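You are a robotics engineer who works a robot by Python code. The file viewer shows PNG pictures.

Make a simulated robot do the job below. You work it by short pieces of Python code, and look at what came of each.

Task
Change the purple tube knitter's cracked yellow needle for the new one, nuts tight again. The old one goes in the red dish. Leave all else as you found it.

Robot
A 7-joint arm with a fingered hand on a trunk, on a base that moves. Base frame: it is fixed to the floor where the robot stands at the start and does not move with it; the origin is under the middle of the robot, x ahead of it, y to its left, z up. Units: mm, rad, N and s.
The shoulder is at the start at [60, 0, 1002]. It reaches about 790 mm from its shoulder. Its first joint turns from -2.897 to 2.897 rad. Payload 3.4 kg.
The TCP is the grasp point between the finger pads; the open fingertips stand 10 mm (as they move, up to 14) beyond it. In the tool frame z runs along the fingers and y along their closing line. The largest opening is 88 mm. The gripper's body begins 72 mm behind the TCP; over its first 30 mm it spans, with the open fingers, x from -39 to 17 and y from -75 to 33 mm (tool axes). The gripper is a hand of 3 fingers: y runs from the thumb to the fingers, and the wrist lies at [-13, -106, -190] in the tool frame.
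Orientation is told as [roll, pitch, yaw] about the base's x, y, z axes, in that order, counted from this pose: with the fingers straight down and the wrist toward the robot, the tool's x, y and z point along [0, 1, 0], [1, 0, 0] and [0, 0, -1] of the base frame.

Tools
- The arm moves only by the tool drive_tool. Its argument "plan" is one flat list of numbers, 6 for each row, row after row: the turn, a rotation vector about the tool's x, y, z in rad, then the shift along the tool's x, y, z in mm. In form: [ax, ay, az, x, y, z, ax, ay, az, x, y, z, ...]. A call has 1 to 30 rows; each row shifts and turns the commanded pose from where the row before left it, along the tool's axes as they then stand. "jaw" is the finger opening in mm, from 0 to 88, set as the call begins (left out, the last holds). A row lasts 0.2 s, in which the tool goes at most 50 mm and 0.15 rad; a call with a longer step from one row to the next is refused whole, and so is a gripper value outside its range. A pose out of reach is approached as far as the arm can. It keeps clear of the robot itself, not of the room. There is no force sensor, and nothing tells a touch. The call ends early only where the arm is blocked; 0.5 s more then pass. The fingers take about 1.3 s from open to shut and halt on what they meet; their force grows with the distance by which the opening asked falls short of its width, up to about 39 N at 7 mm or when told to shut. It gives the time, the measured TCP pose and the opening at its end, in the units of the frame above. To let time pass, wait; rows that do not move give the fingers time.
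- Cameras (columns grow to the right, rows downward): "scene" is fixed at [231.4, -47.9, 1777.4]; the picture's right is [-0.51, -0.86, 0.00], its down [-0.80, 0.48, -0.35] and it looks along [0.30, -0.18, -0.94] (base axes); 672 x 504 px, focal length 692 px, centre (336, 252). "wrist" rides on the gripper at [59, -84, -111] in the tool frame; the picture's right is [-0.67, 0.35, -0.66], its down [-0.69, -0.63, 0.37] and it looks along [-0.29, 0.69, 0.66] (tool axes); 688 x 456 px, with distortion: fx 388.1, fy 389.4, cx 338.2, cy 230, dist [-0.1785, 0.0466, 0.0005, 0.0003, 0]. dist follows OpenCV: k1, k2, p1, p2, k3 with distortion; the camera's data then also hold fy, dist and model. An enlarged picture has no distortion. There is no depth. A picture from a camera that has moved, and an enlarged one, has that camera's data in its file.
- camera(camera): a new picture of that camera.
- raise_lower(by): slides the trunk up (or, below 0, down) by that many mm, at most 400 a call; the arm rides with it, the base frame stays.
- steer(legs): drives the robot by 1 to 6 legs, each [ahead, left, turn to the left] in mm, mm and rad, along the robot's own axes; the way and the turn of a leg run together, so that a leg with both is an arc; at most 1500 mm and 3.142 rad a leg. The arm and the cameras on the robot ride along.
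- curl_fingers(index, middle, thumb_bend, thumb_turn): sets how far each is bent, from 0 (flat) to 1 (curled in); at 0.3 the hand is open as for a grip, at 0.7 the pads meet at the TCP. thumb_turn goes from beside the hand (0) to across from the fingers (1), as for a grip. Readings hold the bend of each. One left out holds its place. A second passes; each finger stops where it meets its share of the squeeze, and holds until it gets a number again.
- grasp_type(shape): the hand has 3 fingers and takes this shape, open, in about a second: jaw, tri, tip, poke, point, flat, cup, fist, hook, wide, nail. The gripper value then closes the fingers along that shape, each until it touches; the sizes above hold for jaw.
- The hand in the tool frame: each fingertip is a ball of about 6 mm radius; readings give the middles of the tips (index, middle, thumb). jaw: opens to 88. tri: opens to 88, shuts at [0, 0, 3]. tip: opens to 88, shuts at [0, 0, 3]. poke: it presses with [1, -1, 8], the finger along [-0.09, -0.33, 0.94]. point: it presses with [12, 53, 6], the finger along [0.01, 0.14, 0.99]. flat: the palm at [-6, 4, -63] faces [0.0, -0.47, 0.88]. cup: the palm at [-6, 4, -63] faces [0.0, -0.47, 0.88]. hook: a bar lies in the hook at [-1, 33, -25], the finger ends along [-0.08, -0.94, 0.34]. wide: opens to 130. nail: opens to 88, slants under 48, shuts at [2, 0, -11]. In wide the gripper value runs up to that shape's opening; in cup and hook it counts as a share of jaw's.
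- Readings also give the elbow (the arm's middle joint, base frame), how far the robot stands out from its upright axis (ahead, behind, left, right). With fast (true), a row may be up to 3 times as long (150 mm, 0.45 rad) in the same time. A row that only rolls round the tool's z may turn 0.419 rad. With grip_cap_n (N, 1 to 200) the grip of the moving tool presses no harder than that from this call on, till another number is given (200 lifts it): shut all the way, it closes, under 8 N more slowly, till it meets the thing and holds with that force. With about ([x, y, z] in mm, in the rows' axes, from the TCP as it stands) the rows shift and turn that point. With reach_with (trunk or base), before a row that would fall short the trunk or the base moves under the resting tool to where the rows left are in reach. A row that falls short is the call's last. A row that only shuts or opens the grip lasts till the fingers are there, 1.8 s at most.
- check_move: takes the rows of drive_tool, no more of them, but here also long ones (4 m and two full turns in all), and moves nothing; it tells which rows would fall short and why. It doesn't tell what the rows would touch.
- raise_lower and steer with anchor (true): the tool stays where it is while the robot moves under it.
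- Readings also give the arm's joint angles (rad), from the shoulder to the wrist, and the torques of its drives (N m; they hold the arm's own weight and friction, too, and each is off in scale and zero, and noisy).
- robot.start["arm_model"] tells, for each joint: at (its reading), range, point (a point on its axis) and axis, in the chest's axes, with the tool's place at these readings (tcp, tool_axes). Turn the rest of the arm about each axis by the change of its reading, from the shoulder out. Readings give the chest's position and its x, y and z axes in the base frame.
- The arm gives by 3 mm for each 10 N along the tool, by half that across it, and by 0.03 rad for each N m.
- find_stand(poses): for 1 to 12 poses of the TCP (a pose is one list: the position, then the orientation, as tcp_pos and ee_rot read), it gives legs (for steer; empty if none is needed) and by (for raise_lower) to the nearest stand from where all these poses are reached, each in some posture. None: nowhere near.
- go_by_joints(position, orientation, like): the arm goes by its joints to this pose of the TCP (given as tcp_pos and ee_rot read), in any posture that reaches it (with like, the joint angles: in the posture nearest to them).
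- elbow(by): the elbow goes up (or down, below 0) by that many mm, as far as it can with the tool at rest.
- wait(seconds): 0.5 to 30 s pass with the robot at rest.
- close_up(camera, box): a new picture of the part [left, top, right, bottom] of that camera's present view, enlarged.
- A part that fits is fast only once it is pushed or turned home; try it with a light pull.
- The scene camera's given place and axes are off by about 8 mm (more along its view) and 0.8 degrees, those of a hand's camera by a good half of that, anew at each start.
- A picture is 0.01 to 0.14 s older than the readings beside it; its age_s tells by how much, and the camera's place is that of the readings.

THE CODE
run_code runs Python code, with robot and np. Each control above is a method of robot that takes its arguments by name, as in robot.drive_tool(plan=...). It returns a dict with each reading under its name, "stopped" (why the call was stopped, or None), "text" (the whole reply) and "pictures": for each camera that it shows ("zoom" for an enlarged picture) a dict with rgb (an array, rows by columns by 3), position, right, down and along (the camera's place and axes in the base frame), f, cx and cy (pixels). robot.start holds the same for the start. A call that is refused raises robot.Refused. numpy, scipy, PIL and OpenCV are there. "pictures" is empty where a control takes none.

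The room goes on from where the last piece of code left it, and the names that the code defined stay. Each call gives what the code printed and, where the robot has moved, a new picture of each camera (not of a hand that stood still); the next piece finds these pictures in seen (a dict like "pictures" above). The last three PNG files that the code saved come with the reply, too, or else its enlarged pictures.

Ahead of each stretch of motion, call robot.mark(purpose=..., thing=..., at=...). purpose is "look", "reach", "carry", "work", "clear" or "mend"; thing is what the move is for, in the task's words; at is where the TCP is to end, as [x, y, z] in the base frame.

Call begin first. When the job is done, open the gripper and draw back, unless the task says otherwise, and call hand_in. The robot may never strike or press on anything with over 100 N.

Request:
begin()

```text
The code runs in /workdir/runs/start0.
t: 0.0
tcp_pos: [231.0, -297.5, 1182.4]
ee_rot: [0.001, -0.001, 0.0]
finger_gap: 87.6
shape: jaw
bend: [0.3, 0.3, 0.3, 0.97]
fingertips: [[5.7, 49.1, 2.2], [-8.9, 50.5, 3.1], [0.4, -49.9, 1.1]]
joint angles: [0.836, -0.042, -0.503, 1.361, 0.606, 1.634, -1.244]
joint torques: [0.13, -6.23, 0.15, -5.5, 0.34, -0.09, 0.03]
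elbow: [62.3, -24.9, 1261.8]
trunk travel left (down, up): [-475.0, 115.0]
robot x, y, heading: [3.2, 0.6, -0.0]
stands out: [295.0, 245.0, 240.0, 355.0]
chest position: [-2.3, 0.7, 1001.7]
chest axes: [[1.0, 0.0, 0.0008], [0.0, 1.0, -0.0001], [-0.0008, 0.0001, 1.0]]
at 0 s; pictures: scene, wrist
```

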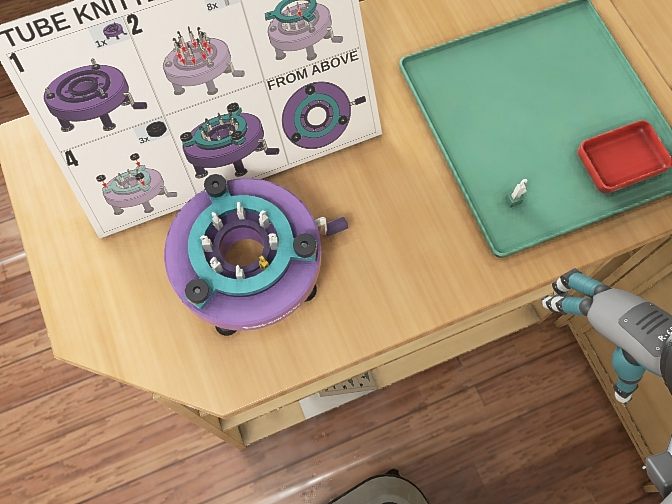

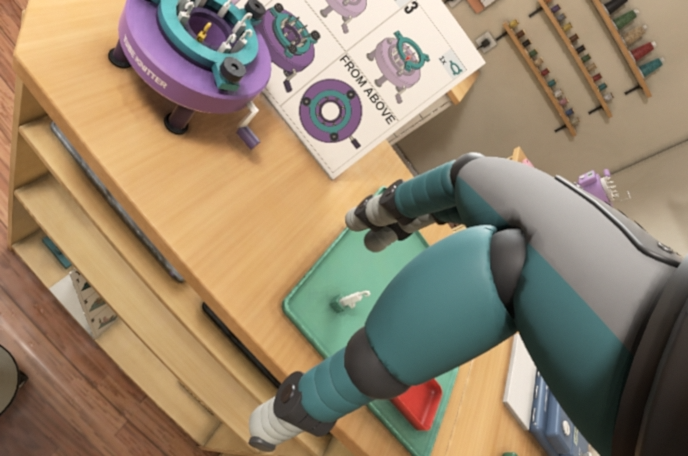

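```python
from PIL import Image
print(robot.start.keys())
print(robot.start['arm_model'])
for k,p in robot.start['pictures'].items():
    print(k,{a:b for a,b in p.items() if a!='rgb'})
def zoom(cam,box,name):
    r=robot.close_up(camera=cam,box=box)
    p=r['pictures']['zoom']
    Image.fromarray(p['rgb']).save(name)
    return p
z1=zoom('scene',[0,0,200,150],'a.png')
z2=zoom('scene',[150,0,390,180],'b.png')
z3=zoom('scene',[50,90,290,270],'c.png')
print({a:b for a,b in z1.items() if a!='rgb'}, z1['rgb'].shape)
```

```text
dict_keys(['stopped', 'text', 't', 'tcp_pos', 'ee_rot', 'finger_gap', 'shape', 'bend', 'fingertips', 'joint angles', 'joint torques', 'elbow', 'trunk travel left (down, up)', 'robot x, y, heading', 'stands out', 'chest position', 'chest axes', 'pictures', 'arm_model'])
{'at': [0.83566, -0.04171, -0.50353, 1.36171, 0.6065, 1.63363, -1.2439], 'range': [[-2.86234, 2.86234], [-1.46608, 2.05949], [-2.56563, 2.56563], [0.03491, 2.56563], [-2.86234, 2.86234], [-2.00713, 2.00713], [-3.00197, 3.00197]], 'point': [[60.7, -0.1, -153.2], [60.8, -0.1, 0.3], [58.7, 2.3, 78.4], [61.6, -25.4, 261.7], [80.8, -111.4, 319.1], [126.9, -311.1, 370.3], [168.9, -311.1, 314.4]], 'axis': [[-0.0008, 0.0001, -1.0], [0.7417, 0.6707, -0.0005], [-0.0272, 0.0308, 0.9992], [0.973, 0.2299, 0.0194], [0.2185, -0.9451, 0.2428], [0.7572, 0.3212, 0.5687], [0.6006, -0.0002, -0.7995]], 'slides': [False, False, False, False, False, False, False], 'tcp': [232.5, -298.4, 180.4], 'tool_axes': [[0.0, 1.0, -0.0002], [1.0, 0.0, -0.0015], [-0.0015, -0.0002, -1.0]]}
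scene {'position': array([ 231.4,  -47.9, 1777.4]), 'right': array([-0.513 , -0.8584,  0.    ]), 'down': array([-0.8028,  0.4798, -0.354 ]), 'along': array([ 0.3039, -0.1816, -0.9352]), 'f': 692.4, 'cx': 336.0, 'cy': 252.0, 'age_s': 0.053}
wrist {'position': array([ 146.7, -239.1, 1294.2]), 'right': array([ 0.3494, -0.6687,  0.6563]), 'down': array([-0.6292, -0.6865, -0.3645]), 'along': array([ 0.6943, -0.2855, -0.6605]), 'f': 388.1, 'cx': 338.2, 'cy': 230.0, 'fy': 389.4, 'dist': array([-0.1785,  0.0466,  0.0005,  0.0003,  0.    ]), 'model': 'radial', 'age_s': 0.026}
{'position': array([ 231.4,  -47.9, 1777.4]), 'right': array([-0.513 , -0.8584,  0.    ]), 'down': array([-0.8028,  0.4798, -0.354 ]), 'along': array([ 0.3039, -0.1816, -0.9352]), 'f': 2326.3, 'cx': 1129.0, 'cy': 846.7, 'age_s': 0.053} (504, 672, 3)
at 0 s; pictures: a.png, b.png, c.png
```

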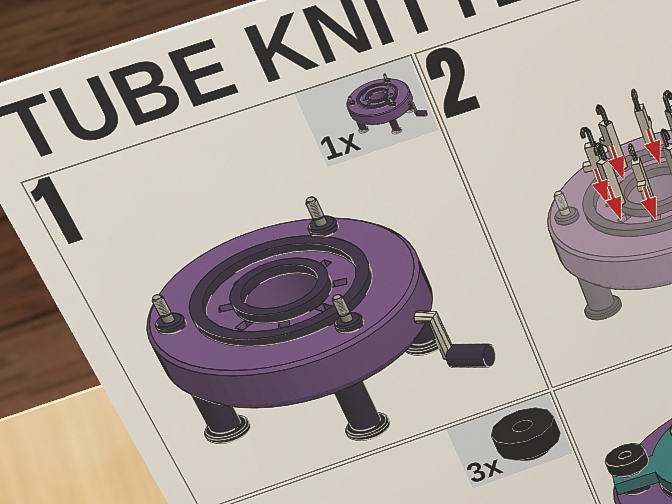

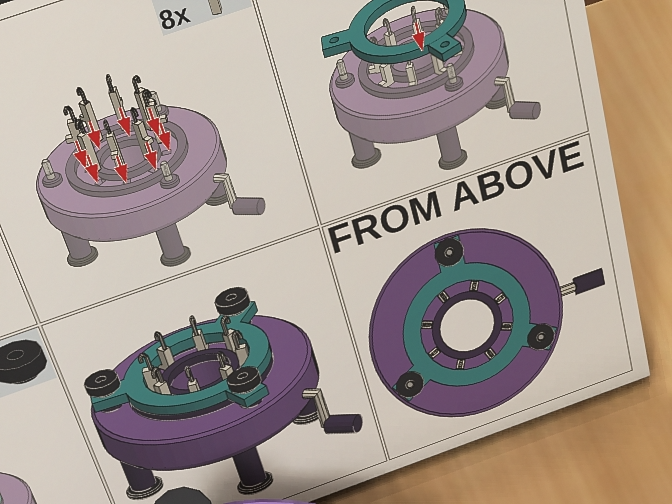

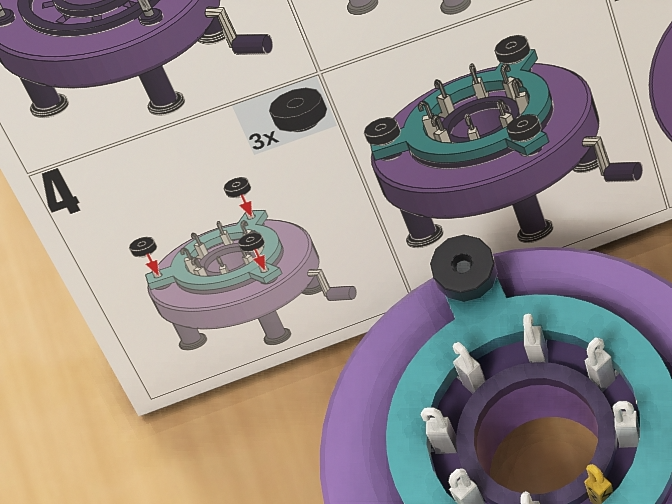

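```python
z1=zoom('scene',[150,165,360,340],'a.png')
z2=zoom('scene',[480,160,560,220],'b.png')
z3=zoom('scene',[150,0,262,84],'c.png')
```

```text
at 0 s; pictures: a.png, b.png, c.png
```

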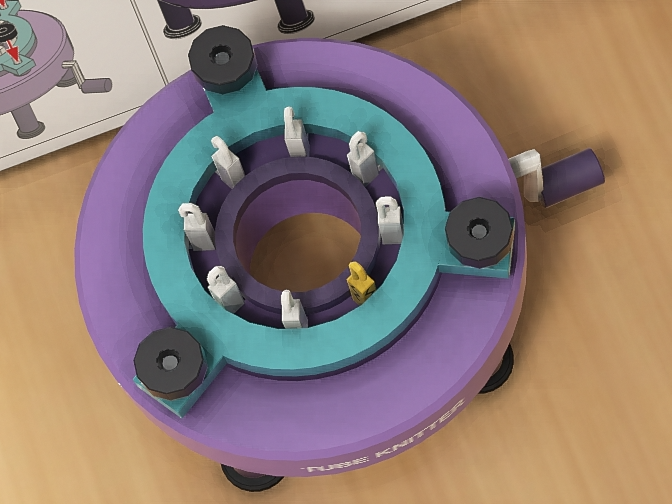

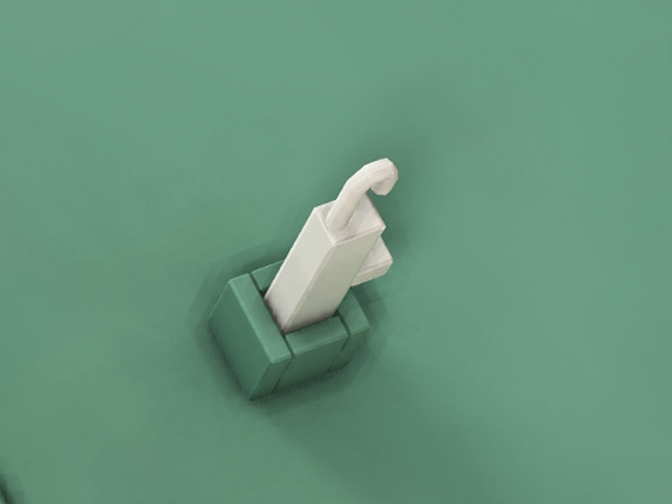

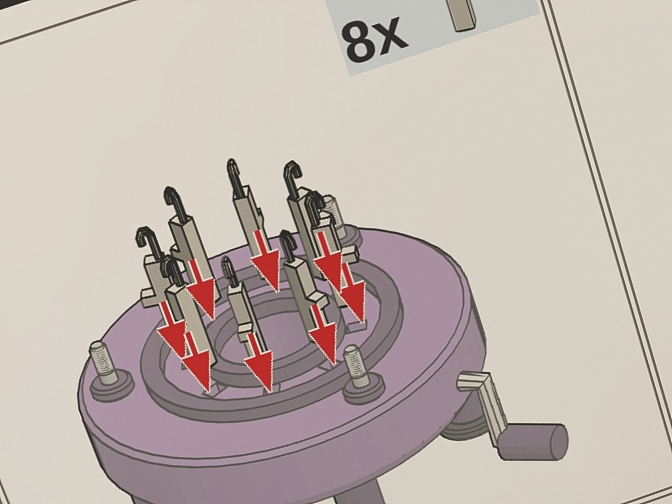

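```python
w1=zoom('wrist',[100,0,300,150],'a.png')
w2=zoom('wrist',[310,270,400,330],'b.png')
z4=zoom('scene',[205,205,317,289],'c.png')
print({a:b for a,b in w1.items() if a!='rgb'}, w1['rgb'].shape)
```

```text
{'position': array([ 146.7, -239.1, 1294.2]), 'right': array([ 0.3494, -0.6687,  0.6563]), 'down': array([-0.6292, -0.6865, -0.3645]), 'along': array([ 0.6943, -0.2855, -0.6605]), 'f': 959.3, 'cx': 729.9, 'cy': 651.1, 'age_s': 0.026} (452, 688, 3)
at 0 s; pictures: a.png, b.png, c.png
```

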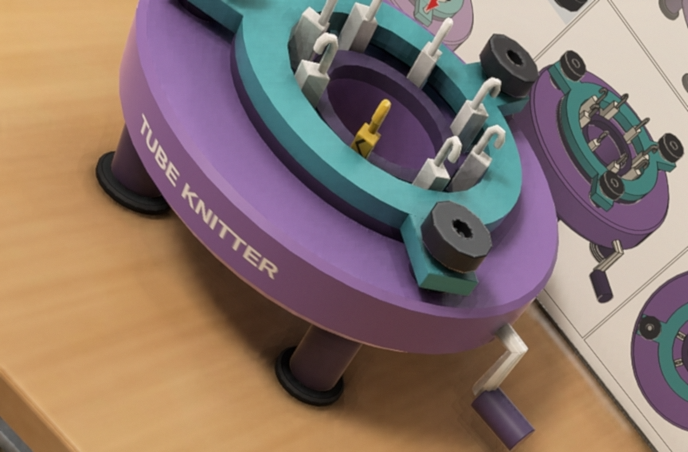

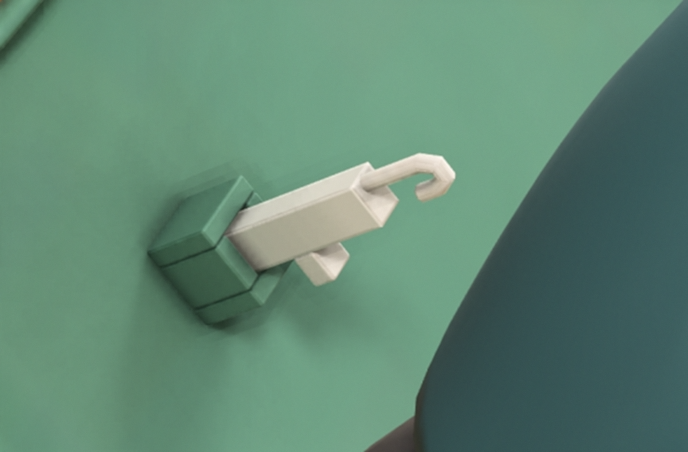

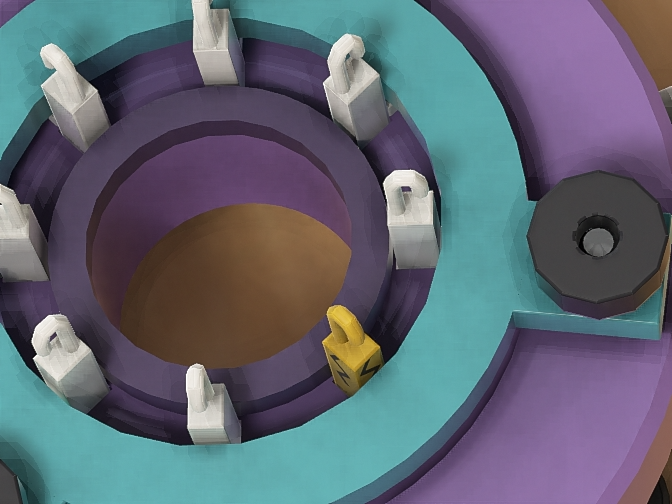

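```python
import cv2, pickle
from scipy.spatial.transform import Rotation as Rot
from scipy.optimize import least_squares
np.set_printoptions(precision=2,suppress=True,linewidth=150)
def ray(p,u,v):
    if 'dist' in p and p.get('dist') is not None:
        K=np.array([[p['f'],0,p['cx']],[0,p['fy'],p['cy']],[0,0,1.]])
        x,y=cv2.undistortPointsIter(np.array([[[u,v]]],float),K,np.array(p['dist']),None,None,(3,100,1e-9))[0,0]
    else:
        x=(u-p['cx'])/p['f']; y=(v-p['cy'])/p['f']
    d=x*np.array(p['right'])+y*np.array(p['down'])+np.array(p['along'])
    return np.array(p['position'],float),d/np.linalg.norm(d)
def tri(*obs):
    A=np.zeros((3,3));b=np.zeros(3);rs=[]
    for p,u,v in obs:
        o,d=ray(p,u,v);M=np.eye(3)-np.outer(d,d);A+=M;b+=M@o;rs.append((o,M))
    X=np.linalg.solve(A,b)
    return X,[round(float(np.linalg.norm(M@(X-o))),1) for o,M in rs]
def onz(p,u,v,z):
    o,d=ray(p,u,v);return o+d*(z-o[2])/d[2]
def proj(p,X):
    X=np.atleast_2d(X)-np.array(p['position'])
    c=np.stack([X@p['right'],X@p['down'],X@p['along']],1)
    x=c[:,0]/c[:,2];y=c[:,1]/c[:,2]
    if 'dist' in p:
        k1,k2,p1,p2,k3=p['dist'];r2=x*x+y*y;s=1+k1*r2+k2*r2*r2+k3*r2**3
        x,y=x*s+2*p1*x*y+p2*(r2+2*x*x),y*s+p1*(r2+2*y*y)+2*p2*x*y
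    return np.stack([p['f']*x+p['cx'],p.get('fy',p['f'])*y+p['cy']],1)
S0=robot.start['pictures']['scene'];W0=robot.start['pictures']['wrist']
print('nutR',tri((z1,480,231),(w1,461,228)))
print('nutFar',tri((z1,221,57),(w1,514,57)))
print('yellow top',tri((z1,355,263),(w1,387,101)))
print('tab corner',tri((z1,509,269),(w1,417,283)))
print('crank end',tri((z1,598,165),(w1,519,437)))
print('new needle top',tri((z2,381,161),(w2,446,160)))
print('new needle shoulder',tri((z2,334,245),(w2,379,227)),tri((z2,313,208),(w2,353,189)))
print('holder foot',tri((z2,250,400),(w2,207,323)),tri((z2,208,322),(w2,149,252)))
print('tray corner',tri((S0,497,256),(W0,284,306)))
print('sheet corner',tri((S0,382,133),(W0,333,179)))
print('table corner',tri((S0,222,418),(W0,14,60)))
z5=zoom('scene',[380,0,672,270],'a.png')
w3=zoom('wrist',[200,150,520,456],'b.png')
w4=zoom('wrist',[280,0,500,150],'c.png')
```

```text
nutR (array([ 499.59, -162.28, 1021.92]), [6.1, 6.1])
nutFar (array([ 623.32, -107.86, 1021.51]), [6.4, 6.4])
yellow top (array([ 509.02, -110.81, 1031.35]), [6.9, 6.9])
tab corner (array([ 486.31, -166.17,  996.51]), [8.5, 8.5])
crank end (array([ 532.81, -238.25,  930.4 ]), [7.4, 7.4])
new needle top (array([ 456.72, -466.57,  963.16]), [4.2, 4.2])
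new needle shoulder (array([ 454.48, -468.64,  939.84]), [0.6, 0.6]) (array([ 463.91, -469.48,  932.18]), [3.1, 3.1])
holder foot (array([ 451.85, -470.12,  887.63]), [4.7, 4.7]) (array([ 474.2 , -474.69,  863.39]), [3.8, 3.8])
tray corner (array([ 400.96, -401.47,  892.89]), [3.3, 3.3])
sheet corner (array([ 638.53, -363.24,  901.12]), [6.1, 6.1])
table corner (array([396.86,  20.84, 888.5 ]), [6.3, 6.3])
at 0 s; pictures: a.png, b.png, c.png
```

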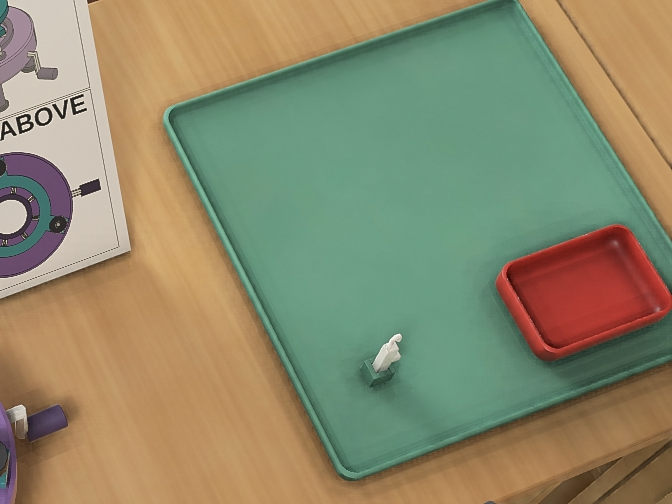

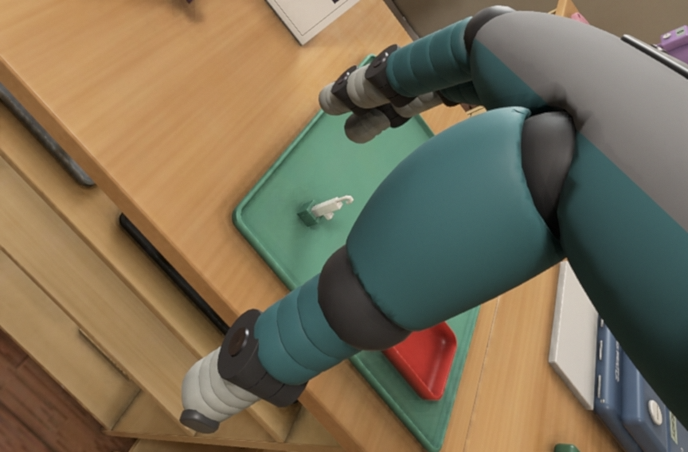

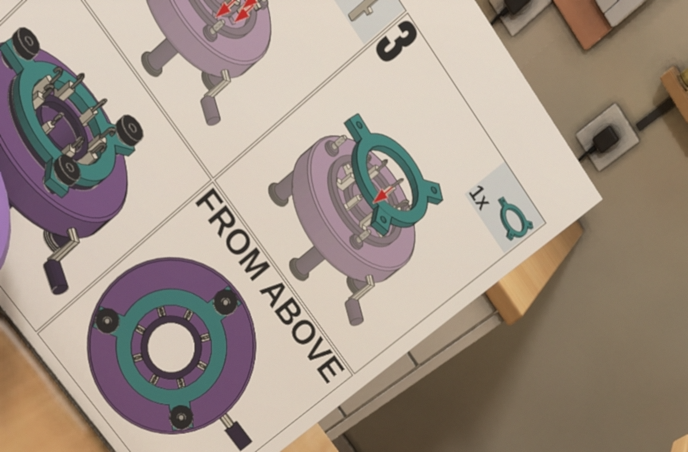

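```python
import time
print(robot.start['text'])
AM=robot.start['arm_model']
q0=np.array(AM['at']);PT=np.array(AM['point']);AX=np.array(AM['axis']);AX/=np.linalg.norm(AX,axis=1)[:,None];RNG=np.array(AM['range'])
R0=np.array([[0,1,0],[1,0,0],[0,0,-1.]])
def fk(q,chest=np.array([-2.3,0.7,1001.7]),allp=False):
    R=np.eye(3);t=np.zeros(3);pts=[]
    for i in range(7):
        pts.append(R@PT[i]+t+chest)
        Ri=Rot.from_rotvec(AX[i]*(q[i]-q0[i])).as_matrix()
        t=R@(PT[i]-Ri@PT[i])+t;R=R@Ri
    p=R@np.array(AM['tcp'])+t+chest;Rt=R@np.array(AM['tool_axes']).T
    return (p,Rt,np.array(pts)) if allp else (p,Rt)
def Rof(rpy): return Rot.from_euler('xyz',rpy).as_matrix()@R0
def ik(p,R,qs,chest=np.array([-2.3,0.7,1001.7]),w=0.5):
    qs=np.clip(qs,RNG[:,0]+.031,RNG[:,1]-.031)
    def f(q):
        a,b=fk(q,chest);return np.r_[a-p,200*Rot.from_matrix(b@R.T).as_rotvec(),w*(q-qs)]
    s=least_squares(f,qs,bounds=(RNG[:,0]+.03,RNG[:,1]-.03))
    return s.x,np.linalg.norm(s.fun[:6])
# sheet
print('above centre',tri((S0,317,116),(w4,171,347)))
print('sheet BL',onz(S0,103,236,893),'BR',onz(S0,382,133,893))
a=onz(S0,103,236,893);b=onz(S0,382,133,893)
print('step3 knitter foot',tri((S0,281,56),(w4,278,192)))
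print('nuts',[onz(z1,u,v,1021) for u,v in [(480,231),(221,57),(169,361)]])
print('tray',[onz(z5,u,v,897) for u,v in [(350,478),(165,110),(515,0)]])
print('dish',[onz(z5,u,v,915) for u,v in [(497,270),(625,224),(548,352),(672,310)]])
print('table edge',[onz(S0,u,v,890) for u,v in [(222,418),(55,357),(0,125),(540,287),(672,240)]])
```

```text
t: 0.0
tcp_pos: [231.0, -297.5, 1182.4]
ee_rot: [0.001, -0.001, 0.0]
finger_gap: 87.6
shape: jaw
bend: [0.3, 0.3, 0.3, 0.97]
fingertips: [[5.7, 49.1, 2.2], [-8.9, 50.5, 3.1], [0.4, -49.9, 1.1]]
joint angles: [0.836, -0.042, -0.503, 1.361, 0.606, 1.634, -1.244]
joint torques: [0.13, -6.23, 0.15, -5.5, 0.34, -0.09, 0.03]
elbow: [62.3, -24.9, 1261.8]
trunk travel left (down, up): [-475.0, 115.0]
robot x, y, heading: [3.2, 0.6, -0.0]
stands out: [295.0, 245.0, 240.0, 355.0]
chest position: [-2.3, 0.7, 1001.7]
chest axes: [[1.0, 0.0, 0.0008], [0.0, 1.0, -0.0001], [-0.0008, 0.0001, 1.0]]
above centre (array([ 678.5 , -279.8 ,  959.51]), [6.3, 6.3])
sheet BL [703.72  43.85 893.  ] BR [ 643.88 -372.68  893.  ]
step3 knitter foot (array([ 728.77, -258.86, 1047.4 ]), [6.7, 6.7])
nuts [array([ 503.17, -167.95, 1021.  ]), array([ 627.26, -113.6 , 1021.  ]), array([ 518.53,  -34.2 , 1021.  ])]
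tray [array([ 398.63, -406.24,  897.  ]), array([ 736.66, -463.88,  897.  ]), array([ 678.46, -777.83,  897.  ])]
dish [array([ 475.22, -592.93,  915.  ]), array([ 456.67, -702.31,  915.  ]), array([ 401.16, -582.64,  915.  ]), array([ 380.97, -684.33,  915.  ])]
table edge [array([401.82,  17.14, 890.  ]), array([581.69, 167.05, 890.  ]), array([945.27, 101.94, 890.  ]), array([ 335.84, -429.88,  890.  ]), array([ 297.18, -627.17,  890.  ])]
at 0 s; pictures: none, as the robot has not moved
```

```python
nuts0={'R':np.array([501,-165,1016.]),'F':np.array([625,-110,1016.]),'L':np.array([517,-32,1016.])}
def sweep(p,chest,yaw0=0):
    q=q0.copy()
    ps=np.array([231,-297.5,1182.4])+chest-np.array([-2.3,0.7,1001.7])
    for s in np.linspace(0,1,10):
        q,e=ik(ps+(p-ps)*s,Rof([0,0,yaw0*s]),q,chest)
    out=[]
    for sg in (1,-1):
        qq=q.copy();y=yaw0
        while abs(y)<5:
            qn,e=ik(p,Rof([0,0,y+sg*.1]),qq,chest)
            if e>1.0:break
            qq=qn;y+=sg*.1
        out.append((round(y,2),qq.round(2)))
    return q,out
for dx,dz in [(0,0),(0,100),(0,-100)]:
    for k,p in nuts0.items():
        q,o=sweep(p,np.array([-2.3+dx,0.7,1001.7+dz]))
        print(dx,dz,k,q.round(2),o)
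def cur(r): return np.array(r['tcp_pos'],float),Rof(r['ee_rot'])
def rowto(p,R,p2,R2):
    return list(Rot.from_matrix(R.T@R2).as_rotvec())+list(R.T@(p2-p))
p,R=cur(robot.start)
for k,n in nuts0.items():
    for sg in (1,-1):
        plan=rowto(p,R,n,R0)+[0,0,-sg*0.2,0,0,0]*20
        r=robot.check_move(plan=[float(x) for x in plan]);print(k,sg,r['text'])
```

```text
0 0 R [ 0.45  0.15 -0.04  1.69  0.43  0.76 -0.72] [(1.6, array([ 0.64,  0.95,  0.38,  0.51,  0.31,  1.98, -1.89])), (-2.4, array([ 0.06,  0.8 , -0.26,  0.74, -0.38,  1.95,  2.05]))]
0 0 F [ 0.23  0.54 -0.05  1.14  0.25  0.84 -0.37] [(0.8, array([ 0.4 ,  1.08,  0.21,  0.24,  0.39,  1.53, -1.08])), (-1.4, array([-0.11,  1.02, -0.59,  0.4 , -0.11,  1.57,  1.23]))]
0 0 L [ 0.43  0.05  0.31  1.8   0.1   0.65 -0.18] [(2.0, array([ 0.48,  0.95,  0.77,  0.61,  0.01,  1.98, -1.89])), (-2.2, array([-0.22,  0.77, -0.23,  0.8 , -0.37,  1.98,  2.14]))]
0 100 R [ 0.45  0.26 -0.04  1.88  0.65  0.5  -0.98] [(2.0, array([ 0.62,  1.13,  0.52,  0.54,  0.01,  1.98, -2.27])), (-2.8, array([-0.08,  1.13, -0.88,  0.69,  0.29,  1.98,  2.27]))]
0 100 F [ 0.21  0.61 -0.07  1.36  0.37  0.57 -0.51] [(1.0, array([ 0.45,  1.11,  0.26,  0.53,  0.41,  1.38, -1.4 ])), (-1.6, array([-0.24,  1.17, -0.89,  0.59,  0.16,  1.46,  1.43]))]
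0 100 L [ 0.29  0.18  0.18  1.99  0.14  0.33 -0.25] [(2.4, array([ 0.36,  1.08,  0.56,  0.65, -0.05,  1.97, -2.36])), (-2.6, array([-0.2 ,  0.97, -0.33,  0.79, -0.09,  1.95,  2.52]))]
0 -100 R [ 0.44  0.15 -0.05  1.37  0.34  1.06 -0.57] [(1.1, array([ 0.61,  0.77,  0.11,  0.44,  0.6 ,  1.91, -1.42])), (-2.0, array([ 0.06,  0.7 , -0.19,  0.57, -0.55,  1.97,  1.58]))]
0 -100 F [ 0.23  0.67 -0.08  0.61  0.22  1.24 -0.28] [(0.2, array([ 0.3 ,  0.81,  0.  ,  0.37,  0.3 ,  1.38, -0.47])), (-0.8, array([-0.01,  0.79, -0.39,  0.43, -0.08,  1.41,  0.6 ]))]
0 -100 L [ 0.42  0.05  0.3   1.49  0.07  0.97 -0.14] [(1.5, array([ 0.42,  0.78,  0.44,  0.47,  0.37,  1.94, -1.46])), (-1.8, array([-0.33,  0.69, -0.45,  0.63, -0.39,  1.98,  1.62]))]
R 1 would fall short: row 10, 11, 12, 13, 14, 15, 16, 17, 18, 19, 20, 21 (row 10: joint 6 at its end (1 is at the shoulder); short by 3.0 mm and 0.122 rad; another posture of the arm reaches the last pose; with reach_with the robot looks for a place from which the rows are in reach)
fingertips at the last pose, as now bent (base frame): [[473.0, -206.0, 1013.0], [462.0, -198.0, 1012.0], [534.0, -128.0, 1014.0]]
R -1 would fall short: row 14, 15, 16, 17, 18, 19, 20, 21 (row 14: joint 6 at its end (1 is at the shoulder); short by 1.0 mm and 0.087 rad; no clear posture reaches the last pose from here; it does with the base 71.0 mm ahead and -71.0 to the left; it does with the tool turned by [-0.401, -0.349, 0.0] rad about the base axes; with reach_with the robot looks for a place from which the rows are in reach)
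fingertips at the last pose, as now bent (base frame): [[465.0, -132.0, 1013.0], [475.0, -122.0, 1012.0], [534.0, -204.0, 1014.0]]
F 1 would fall short: row 6, 7, 8, 9, 10, 11, 12, 13, 14, 15, 16, 17, 18, 19, 20, 21 (row 6: the arm is stretched; short by 0.0 mm and 0.192 rad; no clear posture reaches the last pose from here; it does with the base 200.0 mm ahead and 0.0 to the left; with reach_with the robot looks for a place from which the rows are in reach)
fingertips at the last pose, as now bent (base frame): [[597.0, -151.0, 1013.0], [586.0, -143.0, 1012.0], [658.0, -73.0, 1014.0]]
F -1 would fall short: row 9, 10, 11, 12, 13, 14, 15, 16, 17, 18, 19, 20, 21 (row 9: the arm is stretched; short by 2.0 mm and 0.157 rad; no clear posture reaches the last pose from here; it does with the base 200.0 mm ahead and 0.0 to the left; with reach_with the robot looks for a place from which the rows are in reach)
fingertips at the last pose, as now bent (base frame): [[589.0, -77.0, 1013.0], [599.0, -67.0, 1012.0], [658.0, -149.0, 1014.0]]
L 1 would fall short: row 12, 13, 14, 15, 16, 17, 18, 19, 20, 21 (row 12: joint 6 at its end (1 is at the shoulder); short by 2.0 mm and 0.157 rad; another posture of the arm reaches the last pose; with reach_with the robot looks for a place from which the rows are in reach)
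fingertips at the last pose, as now bent (base frame): [[489.0, -73.0, 1013.0], [478.0, -65.0, 1012.0], [550.0, 5.0, 1014.0]]
L -1 would fall short: row 13, 14, 15, 16, 17, 18, 19, 20, 21 (row 13: joint 6 at its end (1 is at the shoulder); short by 1.0 mm and 0.122 rad; the last pose is in reach with the trunk moved by 100.0 mm; with reach_with the robot looks for a place from which the rows are in reach)
fingertips at the last pose, as now bent (base frame): [[481.0, 1.0, 1013.0], [491.0, 11.0, 1012.0], [550.0, -71.0, 1014.0]]
at 0 s; pictures: scene, wrist
```

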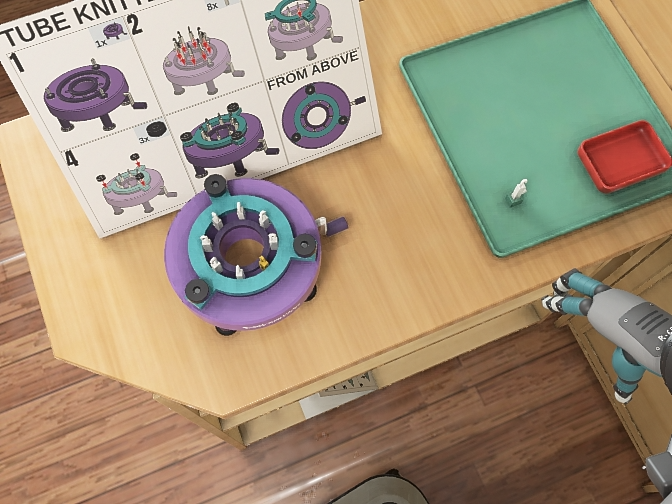

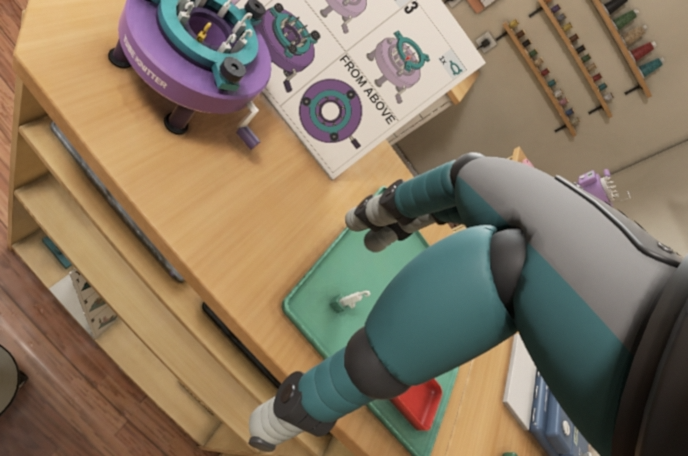

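```python
print('holder top',[onz(z2,u,v,908).round(1) for u,v in [(231,279),(271,362),(369,325),(280,260)]])
print('needle shoulder',[onz(z2,u,v,945).round(1) for u,v in [(313,208),(334,245),(385,226),(364,192)]])
print('needles',[onz(z4,u,v,1020).round(1) for u,v in [(352,355),(412,212),(356,85),(215,40),(72,95),(70,355),(210,408)]])
print('base outline',[onz(S0,u,v,250).round(0) for u,v in [(330,502),(360,484),(392,472),(415,485),(427,503)]])
print('cabinet foot',[onz(S0,u,v,0).round(0) for u,v in [(245,445),(400,385),(572,328),(645,465)]])
def reach(p,yaw,chest):
    q=q0.copy()
    ps=np.array([231,-297.5,1182.4])+chest-np.array([-2.3,0.7,1001.7])
    for s in np.linspace(0,1,10):
        q,e=ik(ps+(p-ps)*s,Rof([0,0,yaw*s]),q,chest)
    return round(e,1),q.round(2)
for dx,dy,dz in [(40,-200,70),(50,-250,70),(50,-250,100)]:
    ch=np.array([-2.3+dx,0.7+dy,1001.7+dz]);print('--',dx,dy,dz)
    for k,p in nuts0.items():
        q,o=sweep(p,ch);print(k,q.round(2),o[0][0],o[1][0])
    print('new',reach(np.array([457,-470,935.]),1.42,ch),reach(np.array([457,-470,1050.]),1.42,ch))
    print('dish',reach(np.array([430,-640,950.]),-0.3,ch))
    print('ring tray',reach(np.array([590,-550,900.]),-0.3,ch),'ring table',reach(np.array([455,-305,895.]),0,ch))
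```

```text
holder top [array([ 466.7, -465.7,  908. ]), array([ 451.1, -462.5,  908. ]), array([ 448.3, -480.3,  908. ]), array([ 465.4, -474.7,  908. ])]
needle shoulder [array([ 460.2, -466.4,  945. ]), array([ 453.2, -465.4,  945. ]), array([ 451.7, -474.4,  945. ]), array([ 458.3, -475.1,  945. ])]
needles [array([ 507.7, -115.1, 1020. ]), array([ 527.8, -139.5, 1020. ]), array([ 557.2, -143.2, 1020. ]), array([ 580.2, -123.7, 1020. ]), array([ 584.2,  -93.8, 1020. ]), array([ 535.7,  -68.2, 1020. ]), array([ 512.2,  -86.4, 1020. ])]
base outline [array([258., -49., 250.]), array([ 256., -121.,  250.]), array([ 242., -192.,  250.]), array([ 195., -219.,  250.]), array([ 153., -221.,  250.])]
cabinet foot [array([485.,  64.,   0.]), array([ 413., -347.,    0.]), array([ 306., -817.,    0.]), array([ -61., -758.,    0.])]
-- 40 -200 70
R [ 0.71 -0.12  0.76  2.19  0.11  0.39 -0.02] 3.1 -2.8
F [ 0.07  0.4   0.31  1.6  -0.44  0.55  0.48] 1.7 -1.6
L [ 1.42 -0.53  1.64  1.98  0.58  0.54 -0.  ] 2.5 -2.1
new (np.float64(0.0), array([ 0.7 ,  0.87, -0.19,  1.12,  0.62,  1.63, -2.39])) (np.float64(0.0), array([ 0.71,  0.78, -0.21,  0.9 ,  0.64,  1.9 , -2.24]))
dish (np.float64(0.0), array([ 0.84,  0.69, -0.35,  1.39,  0.97,  0.82, -1.36]))
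ring tray (np.float64(0.0), array([ 0.55,  0.89, -0.26,  1.21,  0.82,  0.57, -0.95])) ring table (np.float64(0.0), array([ 0.45,  0.16,  0.01,  2.39,  1.59,  0.26, -1.96]))
-- 50 -250 70
R [ 1.05 -0.28  1.19  2.2   0.32  0.43 -0.04] 3.3 -2.7
F [ 0.06  0.43  0.45  1.59 -0.65  0.62  0.73] 1.8 -1.5
L [ 1.36 -0.7   1.62  1.9   0.71  0.64  0.04] 2.6 -1.9
new (np.float64(0.0), array([ 0.63,  0.69, -0.18,  1.42,  0.62,  1.5 , -2.41])) (np.float64(0.0), array([ 0.63,  0.56, -0.2 ,  1.25,  0.61,  1.76, -2.25]))
dish (np.float64(0.0), array([ 0.79,  0.51, -0.32,  1.67,  0.98,  0.7 , -1.42]))
ring tray (np.float64(0.0), array([ 0.51,  0.73, -0.19,  1.47,  0.81,  0.43, -0.97])) ring table (np.float64(0.0), array([ 0.26,  0.08, -0.01,  2.5 ,  1.93,  0.18, -2.15]))
-- 50 -250 100
R [ 1.25 -0.28  1.4   2.24  0.43  0.33 -0.12] 3.5 -3.0
F [-0.    0.46  0.37  1.64 -0.69  0.54  0.79] 1.9 -1.6
L [ 1.4  -0.72  1.7   1.95  0.77  0.56  0.01] 2.7 -2.0
new (np.float64(0.0), array([ 0.64,  0.74, -0.17,  1.44,  0.63,  1.44, -2.44])) (np.float64(0.0), array([ 0.63,  0.58, -0.19,  1.31,  0.6 ,  1.69, -2.29]))
dish (np.float64(0.0), array([ 0.81,  0.57, -0.29,  1.69,  1.06,  0.65, -1.52]))
ring tray (np.float64(0.0), array([ 0.53,  0.79, -0.16,  1.47,  0.89,  0.38, -1.06])) ring table (np.float64(0.0), array([ 0.07,  0.2 , -0.21,  2.5 ,  2.32,  0.27, -2.53]))
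at 0 s; pictures: none, as the robot has not moved
```

```python
LOG=[]
def keep(r,name):
    LOG.append((name,{k:v for k,v in r.items()}));return r
def snap(name):
    r=robot.camera(camera='wrist');s=robot.camera(camera='scene')
    d={'r':{k:v for k,v in r.items() if k!='pictures'},'w':r['pictures']['wrist'],'s':s['pictures']['scene']}
    SN[name]=d;return d
SN={}
SN['start']={'r':{k:v for k,v in robot.start.items() if k!='pictures'},'w':W0,'s':S0}
robot.mark(purpose='reach',thing='nuts of the tube knitter',at=[266,-497,1232])
r=robot.steer(legs=[[35,-200,0]]);print(r['text'])
r=robot.raise_lower(by=50);print(r['text'])
d=snap('p1');print(d['r']['text'])
```

```text
t: 1.9
tcp_pos: [264.8, -495.2, 1182.1]
ee_rot: [0.001, -0.003, 0.0]
finger_gap: 87.7
shape: jaw
bend: [0.3, 0.3, 0.3, 0.97]
fingertips: [[5.7, 49.1, 2.2], [-8.9, 50.5, 3.1], [0.4, -49.9, 1.1]]
joint angles: [0.836, -0.04, -0.504, 1.361, 0.607, 1.634, -1.246]
joint torques: [0.25, -6.12, 0.0, -5.44, 0.31, -0.07, 0.01]
elbow: [96.7, -221.1, 1261.9]
trunk travel left (down, up): [-475.0, 115.0]
robot x, y, heading: [35.1, -196.7, -0.002]
stands out: [294.0, 255.0, 261.0, 356.0]
chest position: [33.8, -196.2, 1001.9]
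chest axes: [[1.0, 0.0, 0.0008], [0.0, 1.0, 0.0001], [-0.0008, -0.0001, 1.0]]
t: 3.0
tcp_pos: [265.8, -495.4, 1232.2]
ee_rot: [0.001, -0.003, 0.0]
finger_gap: 87.7
shape: jaw
bend: [0.3, 0.3, 0.3, 0.97]
fingertips: [[5.7, 49.1, 2.2], [-8.9, 50.5, 3.1], [0.4, -49.9, 1.1]]
joint angles: [0.81, -0.042, -0.531, 1.365, 0.606, 1.63, -1.246]
joint torques: [-0.09, -6.14, -0.08, -6.06, 0.33, 0.01, 0.05]
elbow: [93.4, -222.1, 1312.5]
trunk travel left (down, up): [-525.0, 65.0]
robot x, y, heading: [35.1, -196.6, -0.002]
stands out: [294.0, 255.0, 261.0, 356.0]
chest position: [33.7, -196.8, 1051.4]
chest axes: [[1.0, -0.0001, 0.0008], [0.0001, 1.0, -0.0001], [-0.0008, 0.0001, 1.0]]
taken
at 3 s; pictures: scene, wrist
```

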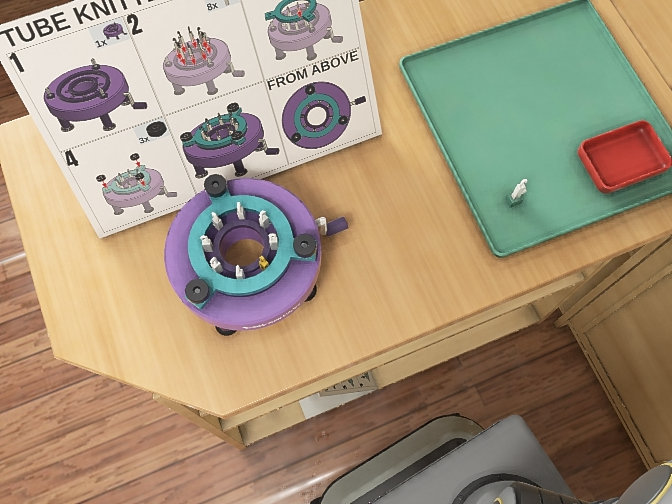

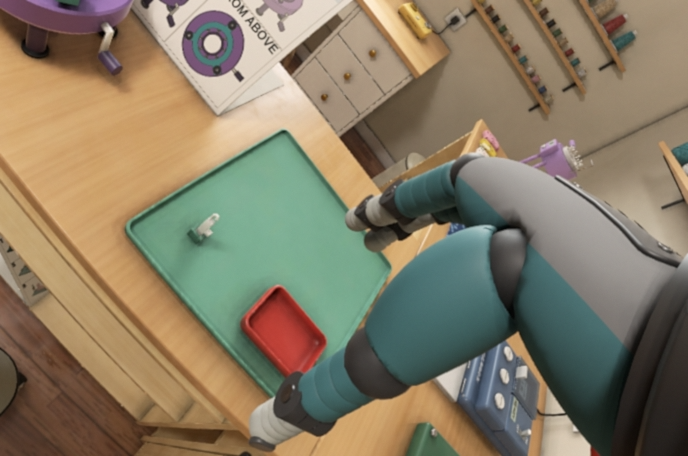

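```python
from scipy.spatial.transform import Slerp
ZZ={}
def zz(name,cam,box,f=None):
    p=robot.close_up(camera=cam,box=[int(b) for b in box])['pictures']['zoom'];ZZ[name]=(p,cam,dict(LAST))
    if f: Image.fromarray(p['rgb']).save(f)
    return p
LAST={k:v for k,v in r.items() if k!='pictures'}
SN['p1']['r']=dict(LAST)
zz('p1_needle','wrist',[150,190,265,266]);zz('p1_sheet','wrist',[100,0,340,160]);zz('p1_tray','wrist',[100,110,440,420])
# test row semantics
p,R=cur(LAST)
t=robot.check_move(plan=[0,0,0.5,100,0,0]);print(t['text']);print(p+R@[100,0,0])
CMD=[p.copy(),R.copy()]
def mkrows(wps,step=40,rot=0.14,roll=0.40):
    p,R=CMD;rows=[]
    for w in wps:
        p2,R2=np.array(w[0],float),(Rof([0,0,w[1]]) if np.isscalar(w[1]) else w[1])
        st=w[2] if len(w)>2 else step
        rv=Rot.from_matrix(R.T@R2).as_rotvec()
        n=int(max(1,np.ceil(np.linalg.norm(p2-p)/st-1e-6),np.ceil(np.linalg.norm(rv)/rot-1e-6)))
        pa,Ra=p,R
        for i in range(1,n+1):
            pn=pa+(p2-pa)*i/n;Rn=Ra@Rot.from_rotvec(rv*i/n).as_matrix()
            rows.append(rowto(p,R,pn,Rn));p,R=pn,Rn
    return rows,p,R
def brief(r):
    pm,Rm=cur(r)
    print('t',r['t'],'tcp',pm,'rot',r['ee_rot'],'err',pm-CMD[0],(Rot.from_matrix(Rm@CMD[1].T).as_rotvec()*1000).round(0),'gap',r['finger_gap'],'stopped',r['stopped'])
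    print('   tips',r['fingertips'],'q',r['joint angles'],'tq',r['joint torques'])
def run(rows,**kw):
    global LAST
    for i in range(0,len(rows),30):
        part=rows[i:i+30]
        r=robot.drive_tool(plan=[float(x) for row in part for x in row],**kw)
        LAST={k:v for k,v in r.items() if k!='pictures'}
        for row in part:
            CMD[0]=CMD[0]+CMD[1]@np.array(row[3:]);CMD[1]=CMD[1]@Rot.from_rotvec(row[:3]).as_matrix()
        brief(r)
        if r['stopped']: print(r['text']);raise RuntimeError('stopped')
    return r
def go(wps,step=40,**kw):
    rows,p,R=mkrows(wps,step);return run(rows,**kw)
def snap(name):
    r=robot.camera(camera='wrist');s=robot.camera(camera='scene')
    d={'r':dict(LAST),'w':r['pictures']['wrist'],'s':s['pictures']['scene']}
    SN[name]=d;return d
```

```text
every row is in reach
fingertips at the last pose, as now bent (base frame): [[311.0, -414.0, 1230.0], [306.0, -427.0, 1229.0], [222.0, -371.0, 1231.0]]
[ 265.8 -395.4 1232.3]
at 3 s; pictures: scene, wrist, 026_zoom.png, 027_zoom.png, 028_zoom.png
```

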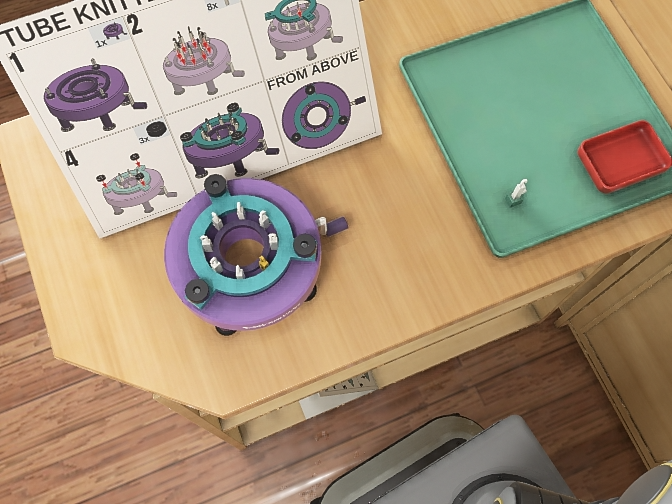

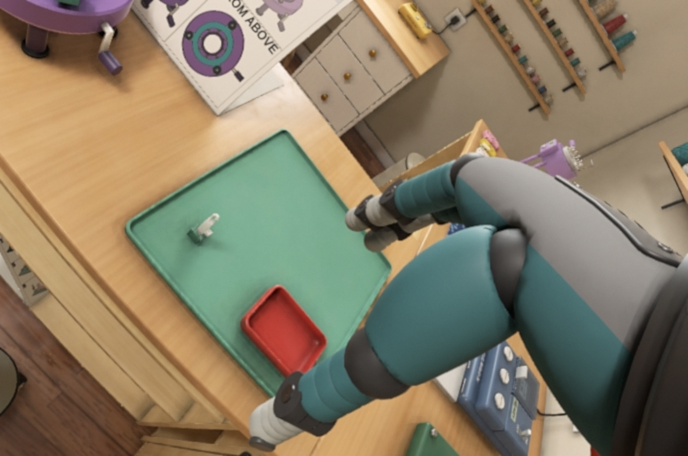

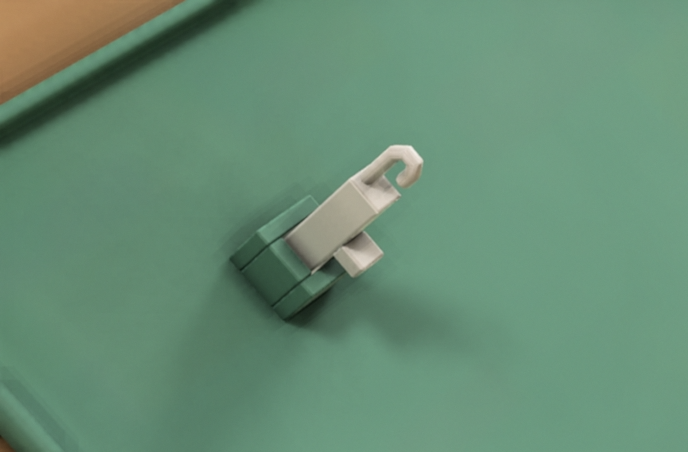

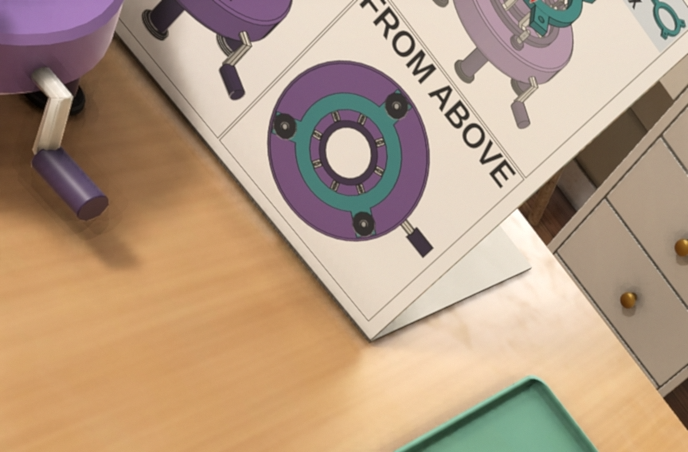

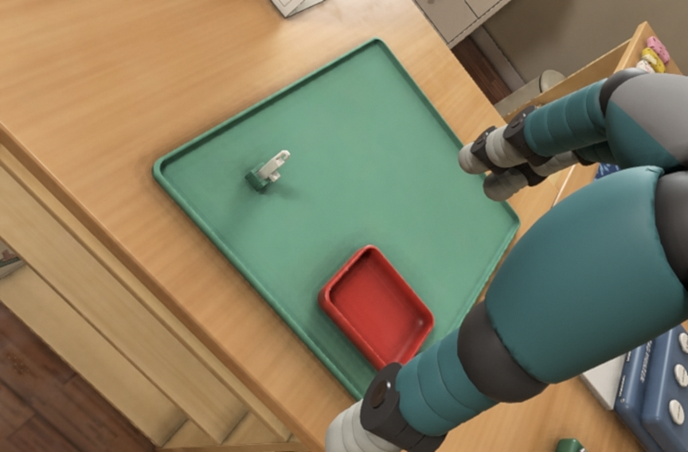

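```python
robot.mark(purpose='reach',thing='right nut of the tube knitter',at=[480,-190,1095])
go([([470,-210,1110],0.0)],jaw=38)
d=snap('p2')
zz('p2_kn','wrist',[60,30,330,260],'a.png')
zz('p2_s','scene',[200,170,440,350],'b.png')
```

```text
t 6.1 tcp [ 470.1 -208.9 1109.9] rot [-0.001, -0.001, 0.0] err [ 0.1  1.1 -0.1] [-1. -1. -0.] gap 37.8 stopped None
   tips [[4.9, 25.4, 2.7], [-9.0, 24.7, 3.2], [0.4, -26.2, 2.2]] q [0.602, -0.318, 0.41, 2.009, 0.316, 0.803, -0.318] tq [0.25, -3.07, -0.98, -6.66, 0.09, -0.35, -0.02]
at 6 s; pictures: scene, wrist, a.png, b.png
```

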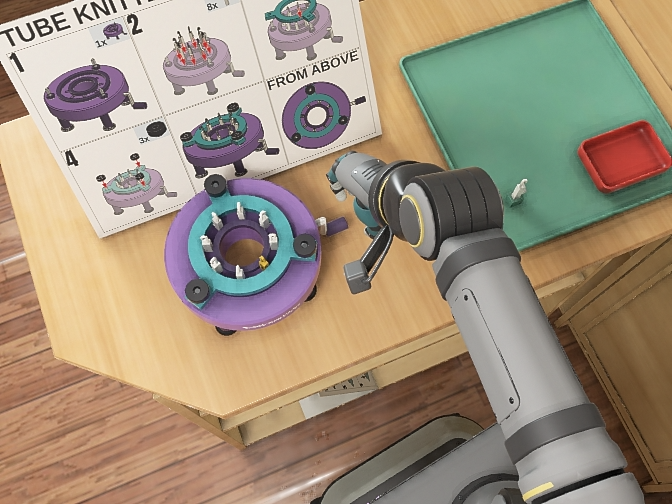

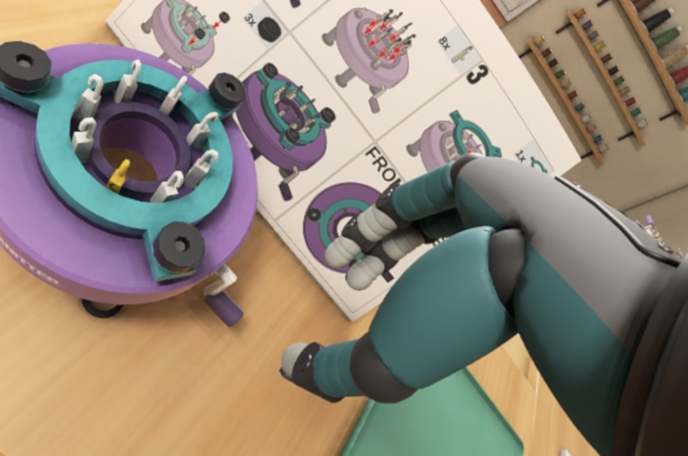

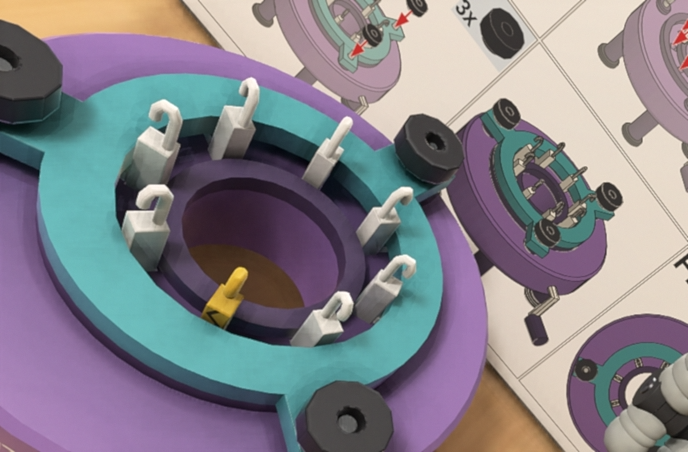

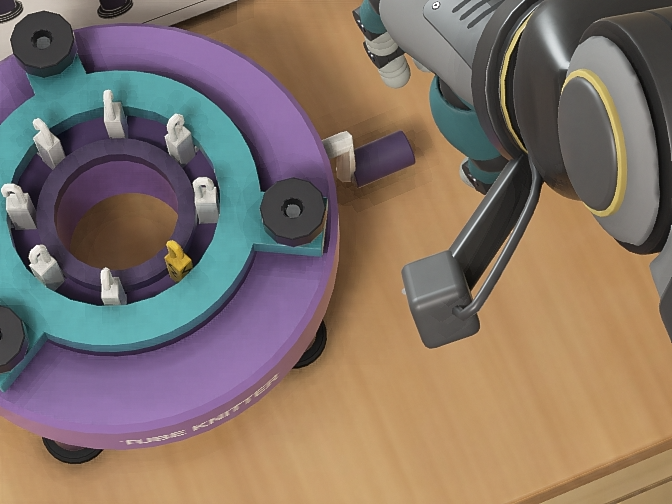

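```python
def zat(name,X,w=115,cam='wrist',f=None,pic=None):
    pic=pic or robot.camera(camera=cam)['pictures'][cam]
    H,W=pic['rgb'].shape[:2]
    u,v=proj(pic,X)[0];h=w*H/W
    l=np.clip(u-w/2,0,W-w);t=np.clip(v-h/2,0,H-h)
    return zz(name,cam,[round(l),round(t),round(l+w),round(t+h)],f)
def sheet(names,f,cols=2):
    ims=[ZZ[n][0]['rgb'] if isinstance(n,str) else n for n in names]
    H=max(i.shape[0] for i in ims);W=max(i.shape[1] for i in ims);rows=-(-len(ims)//cols)
    o=np.zeros((rows*H,cols*W,3),np.uint8)
    for k,i in enumerate(ims):o[(k//cols)*H:(k//cols)*H+i.shape[0],(k%cols)*W:(k%cols)*W+i.shape[1]]=i
    Image.fromarray(o).save(f)
zat('p2_R',[501,-165,1016]);zat('p2_F',[625,-110,1016]);zat('p2_L',[517,-32,1016]);zat('p2_Y',[509,-112,1020])
zz('p2_tips','wrist',[230,215,470,400],'b.png')
zz('p2_8x','wrist',[400,10,515,86],'c.png')
sheet(['p2_R','p2_F','p2_L','p2_Y'],'a.png')
p,R=cur(LAST)
print(proj(ZZ['p2_tips'][0],p+np.array(LAST['fingertips'])@R.T))
for n in ['p2_R','p2_F','p2_L','p2_Y']: print(n,ZZ[n][0]['f'],ZZ[n][0]['cx'],ZZ[n][0]['cy'],ZZ[n][0]['rgb'].shape)
w=SN['p2']['w'];print(R.T@(w['position']-p),R.T@w['right'],R.T@w['down'],R.T@w['along'])
p,R=cur(SN['p1']['r']);w=SN['p1']['w'];print(R.T@(w['position']-p),R.T@w['right'],R.T@w['down'],R.T@w['along'])
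```

```text
[[311.81  84.13]
 [358.17 137.01]
 [210.23 339.77]]
p2_R 2121.1 1174.5 105.2 (452, 688, 3)
p2_F 1995.8 892.7 951.0 (452, 688, 3)
p2_L 1654.8 1720.8 995.3 (452, 688, 3)
p2_Y 1936.7 1431.8 524.7 (452, 688, 3)
[  57.99  -84.39 -110.54] [-0.67  0.35 -0.66] [-0.69 -0.63  0.37] [-0.28  0.7   0.66]
[  59.81  -84.87 -110.8 ] [-0.67  0.35 -0.66] [-0.69 -0.63  0.36] [-0.29  0.69  0.66]
at 6 s; pictures: b.png, c.png, a.png
```

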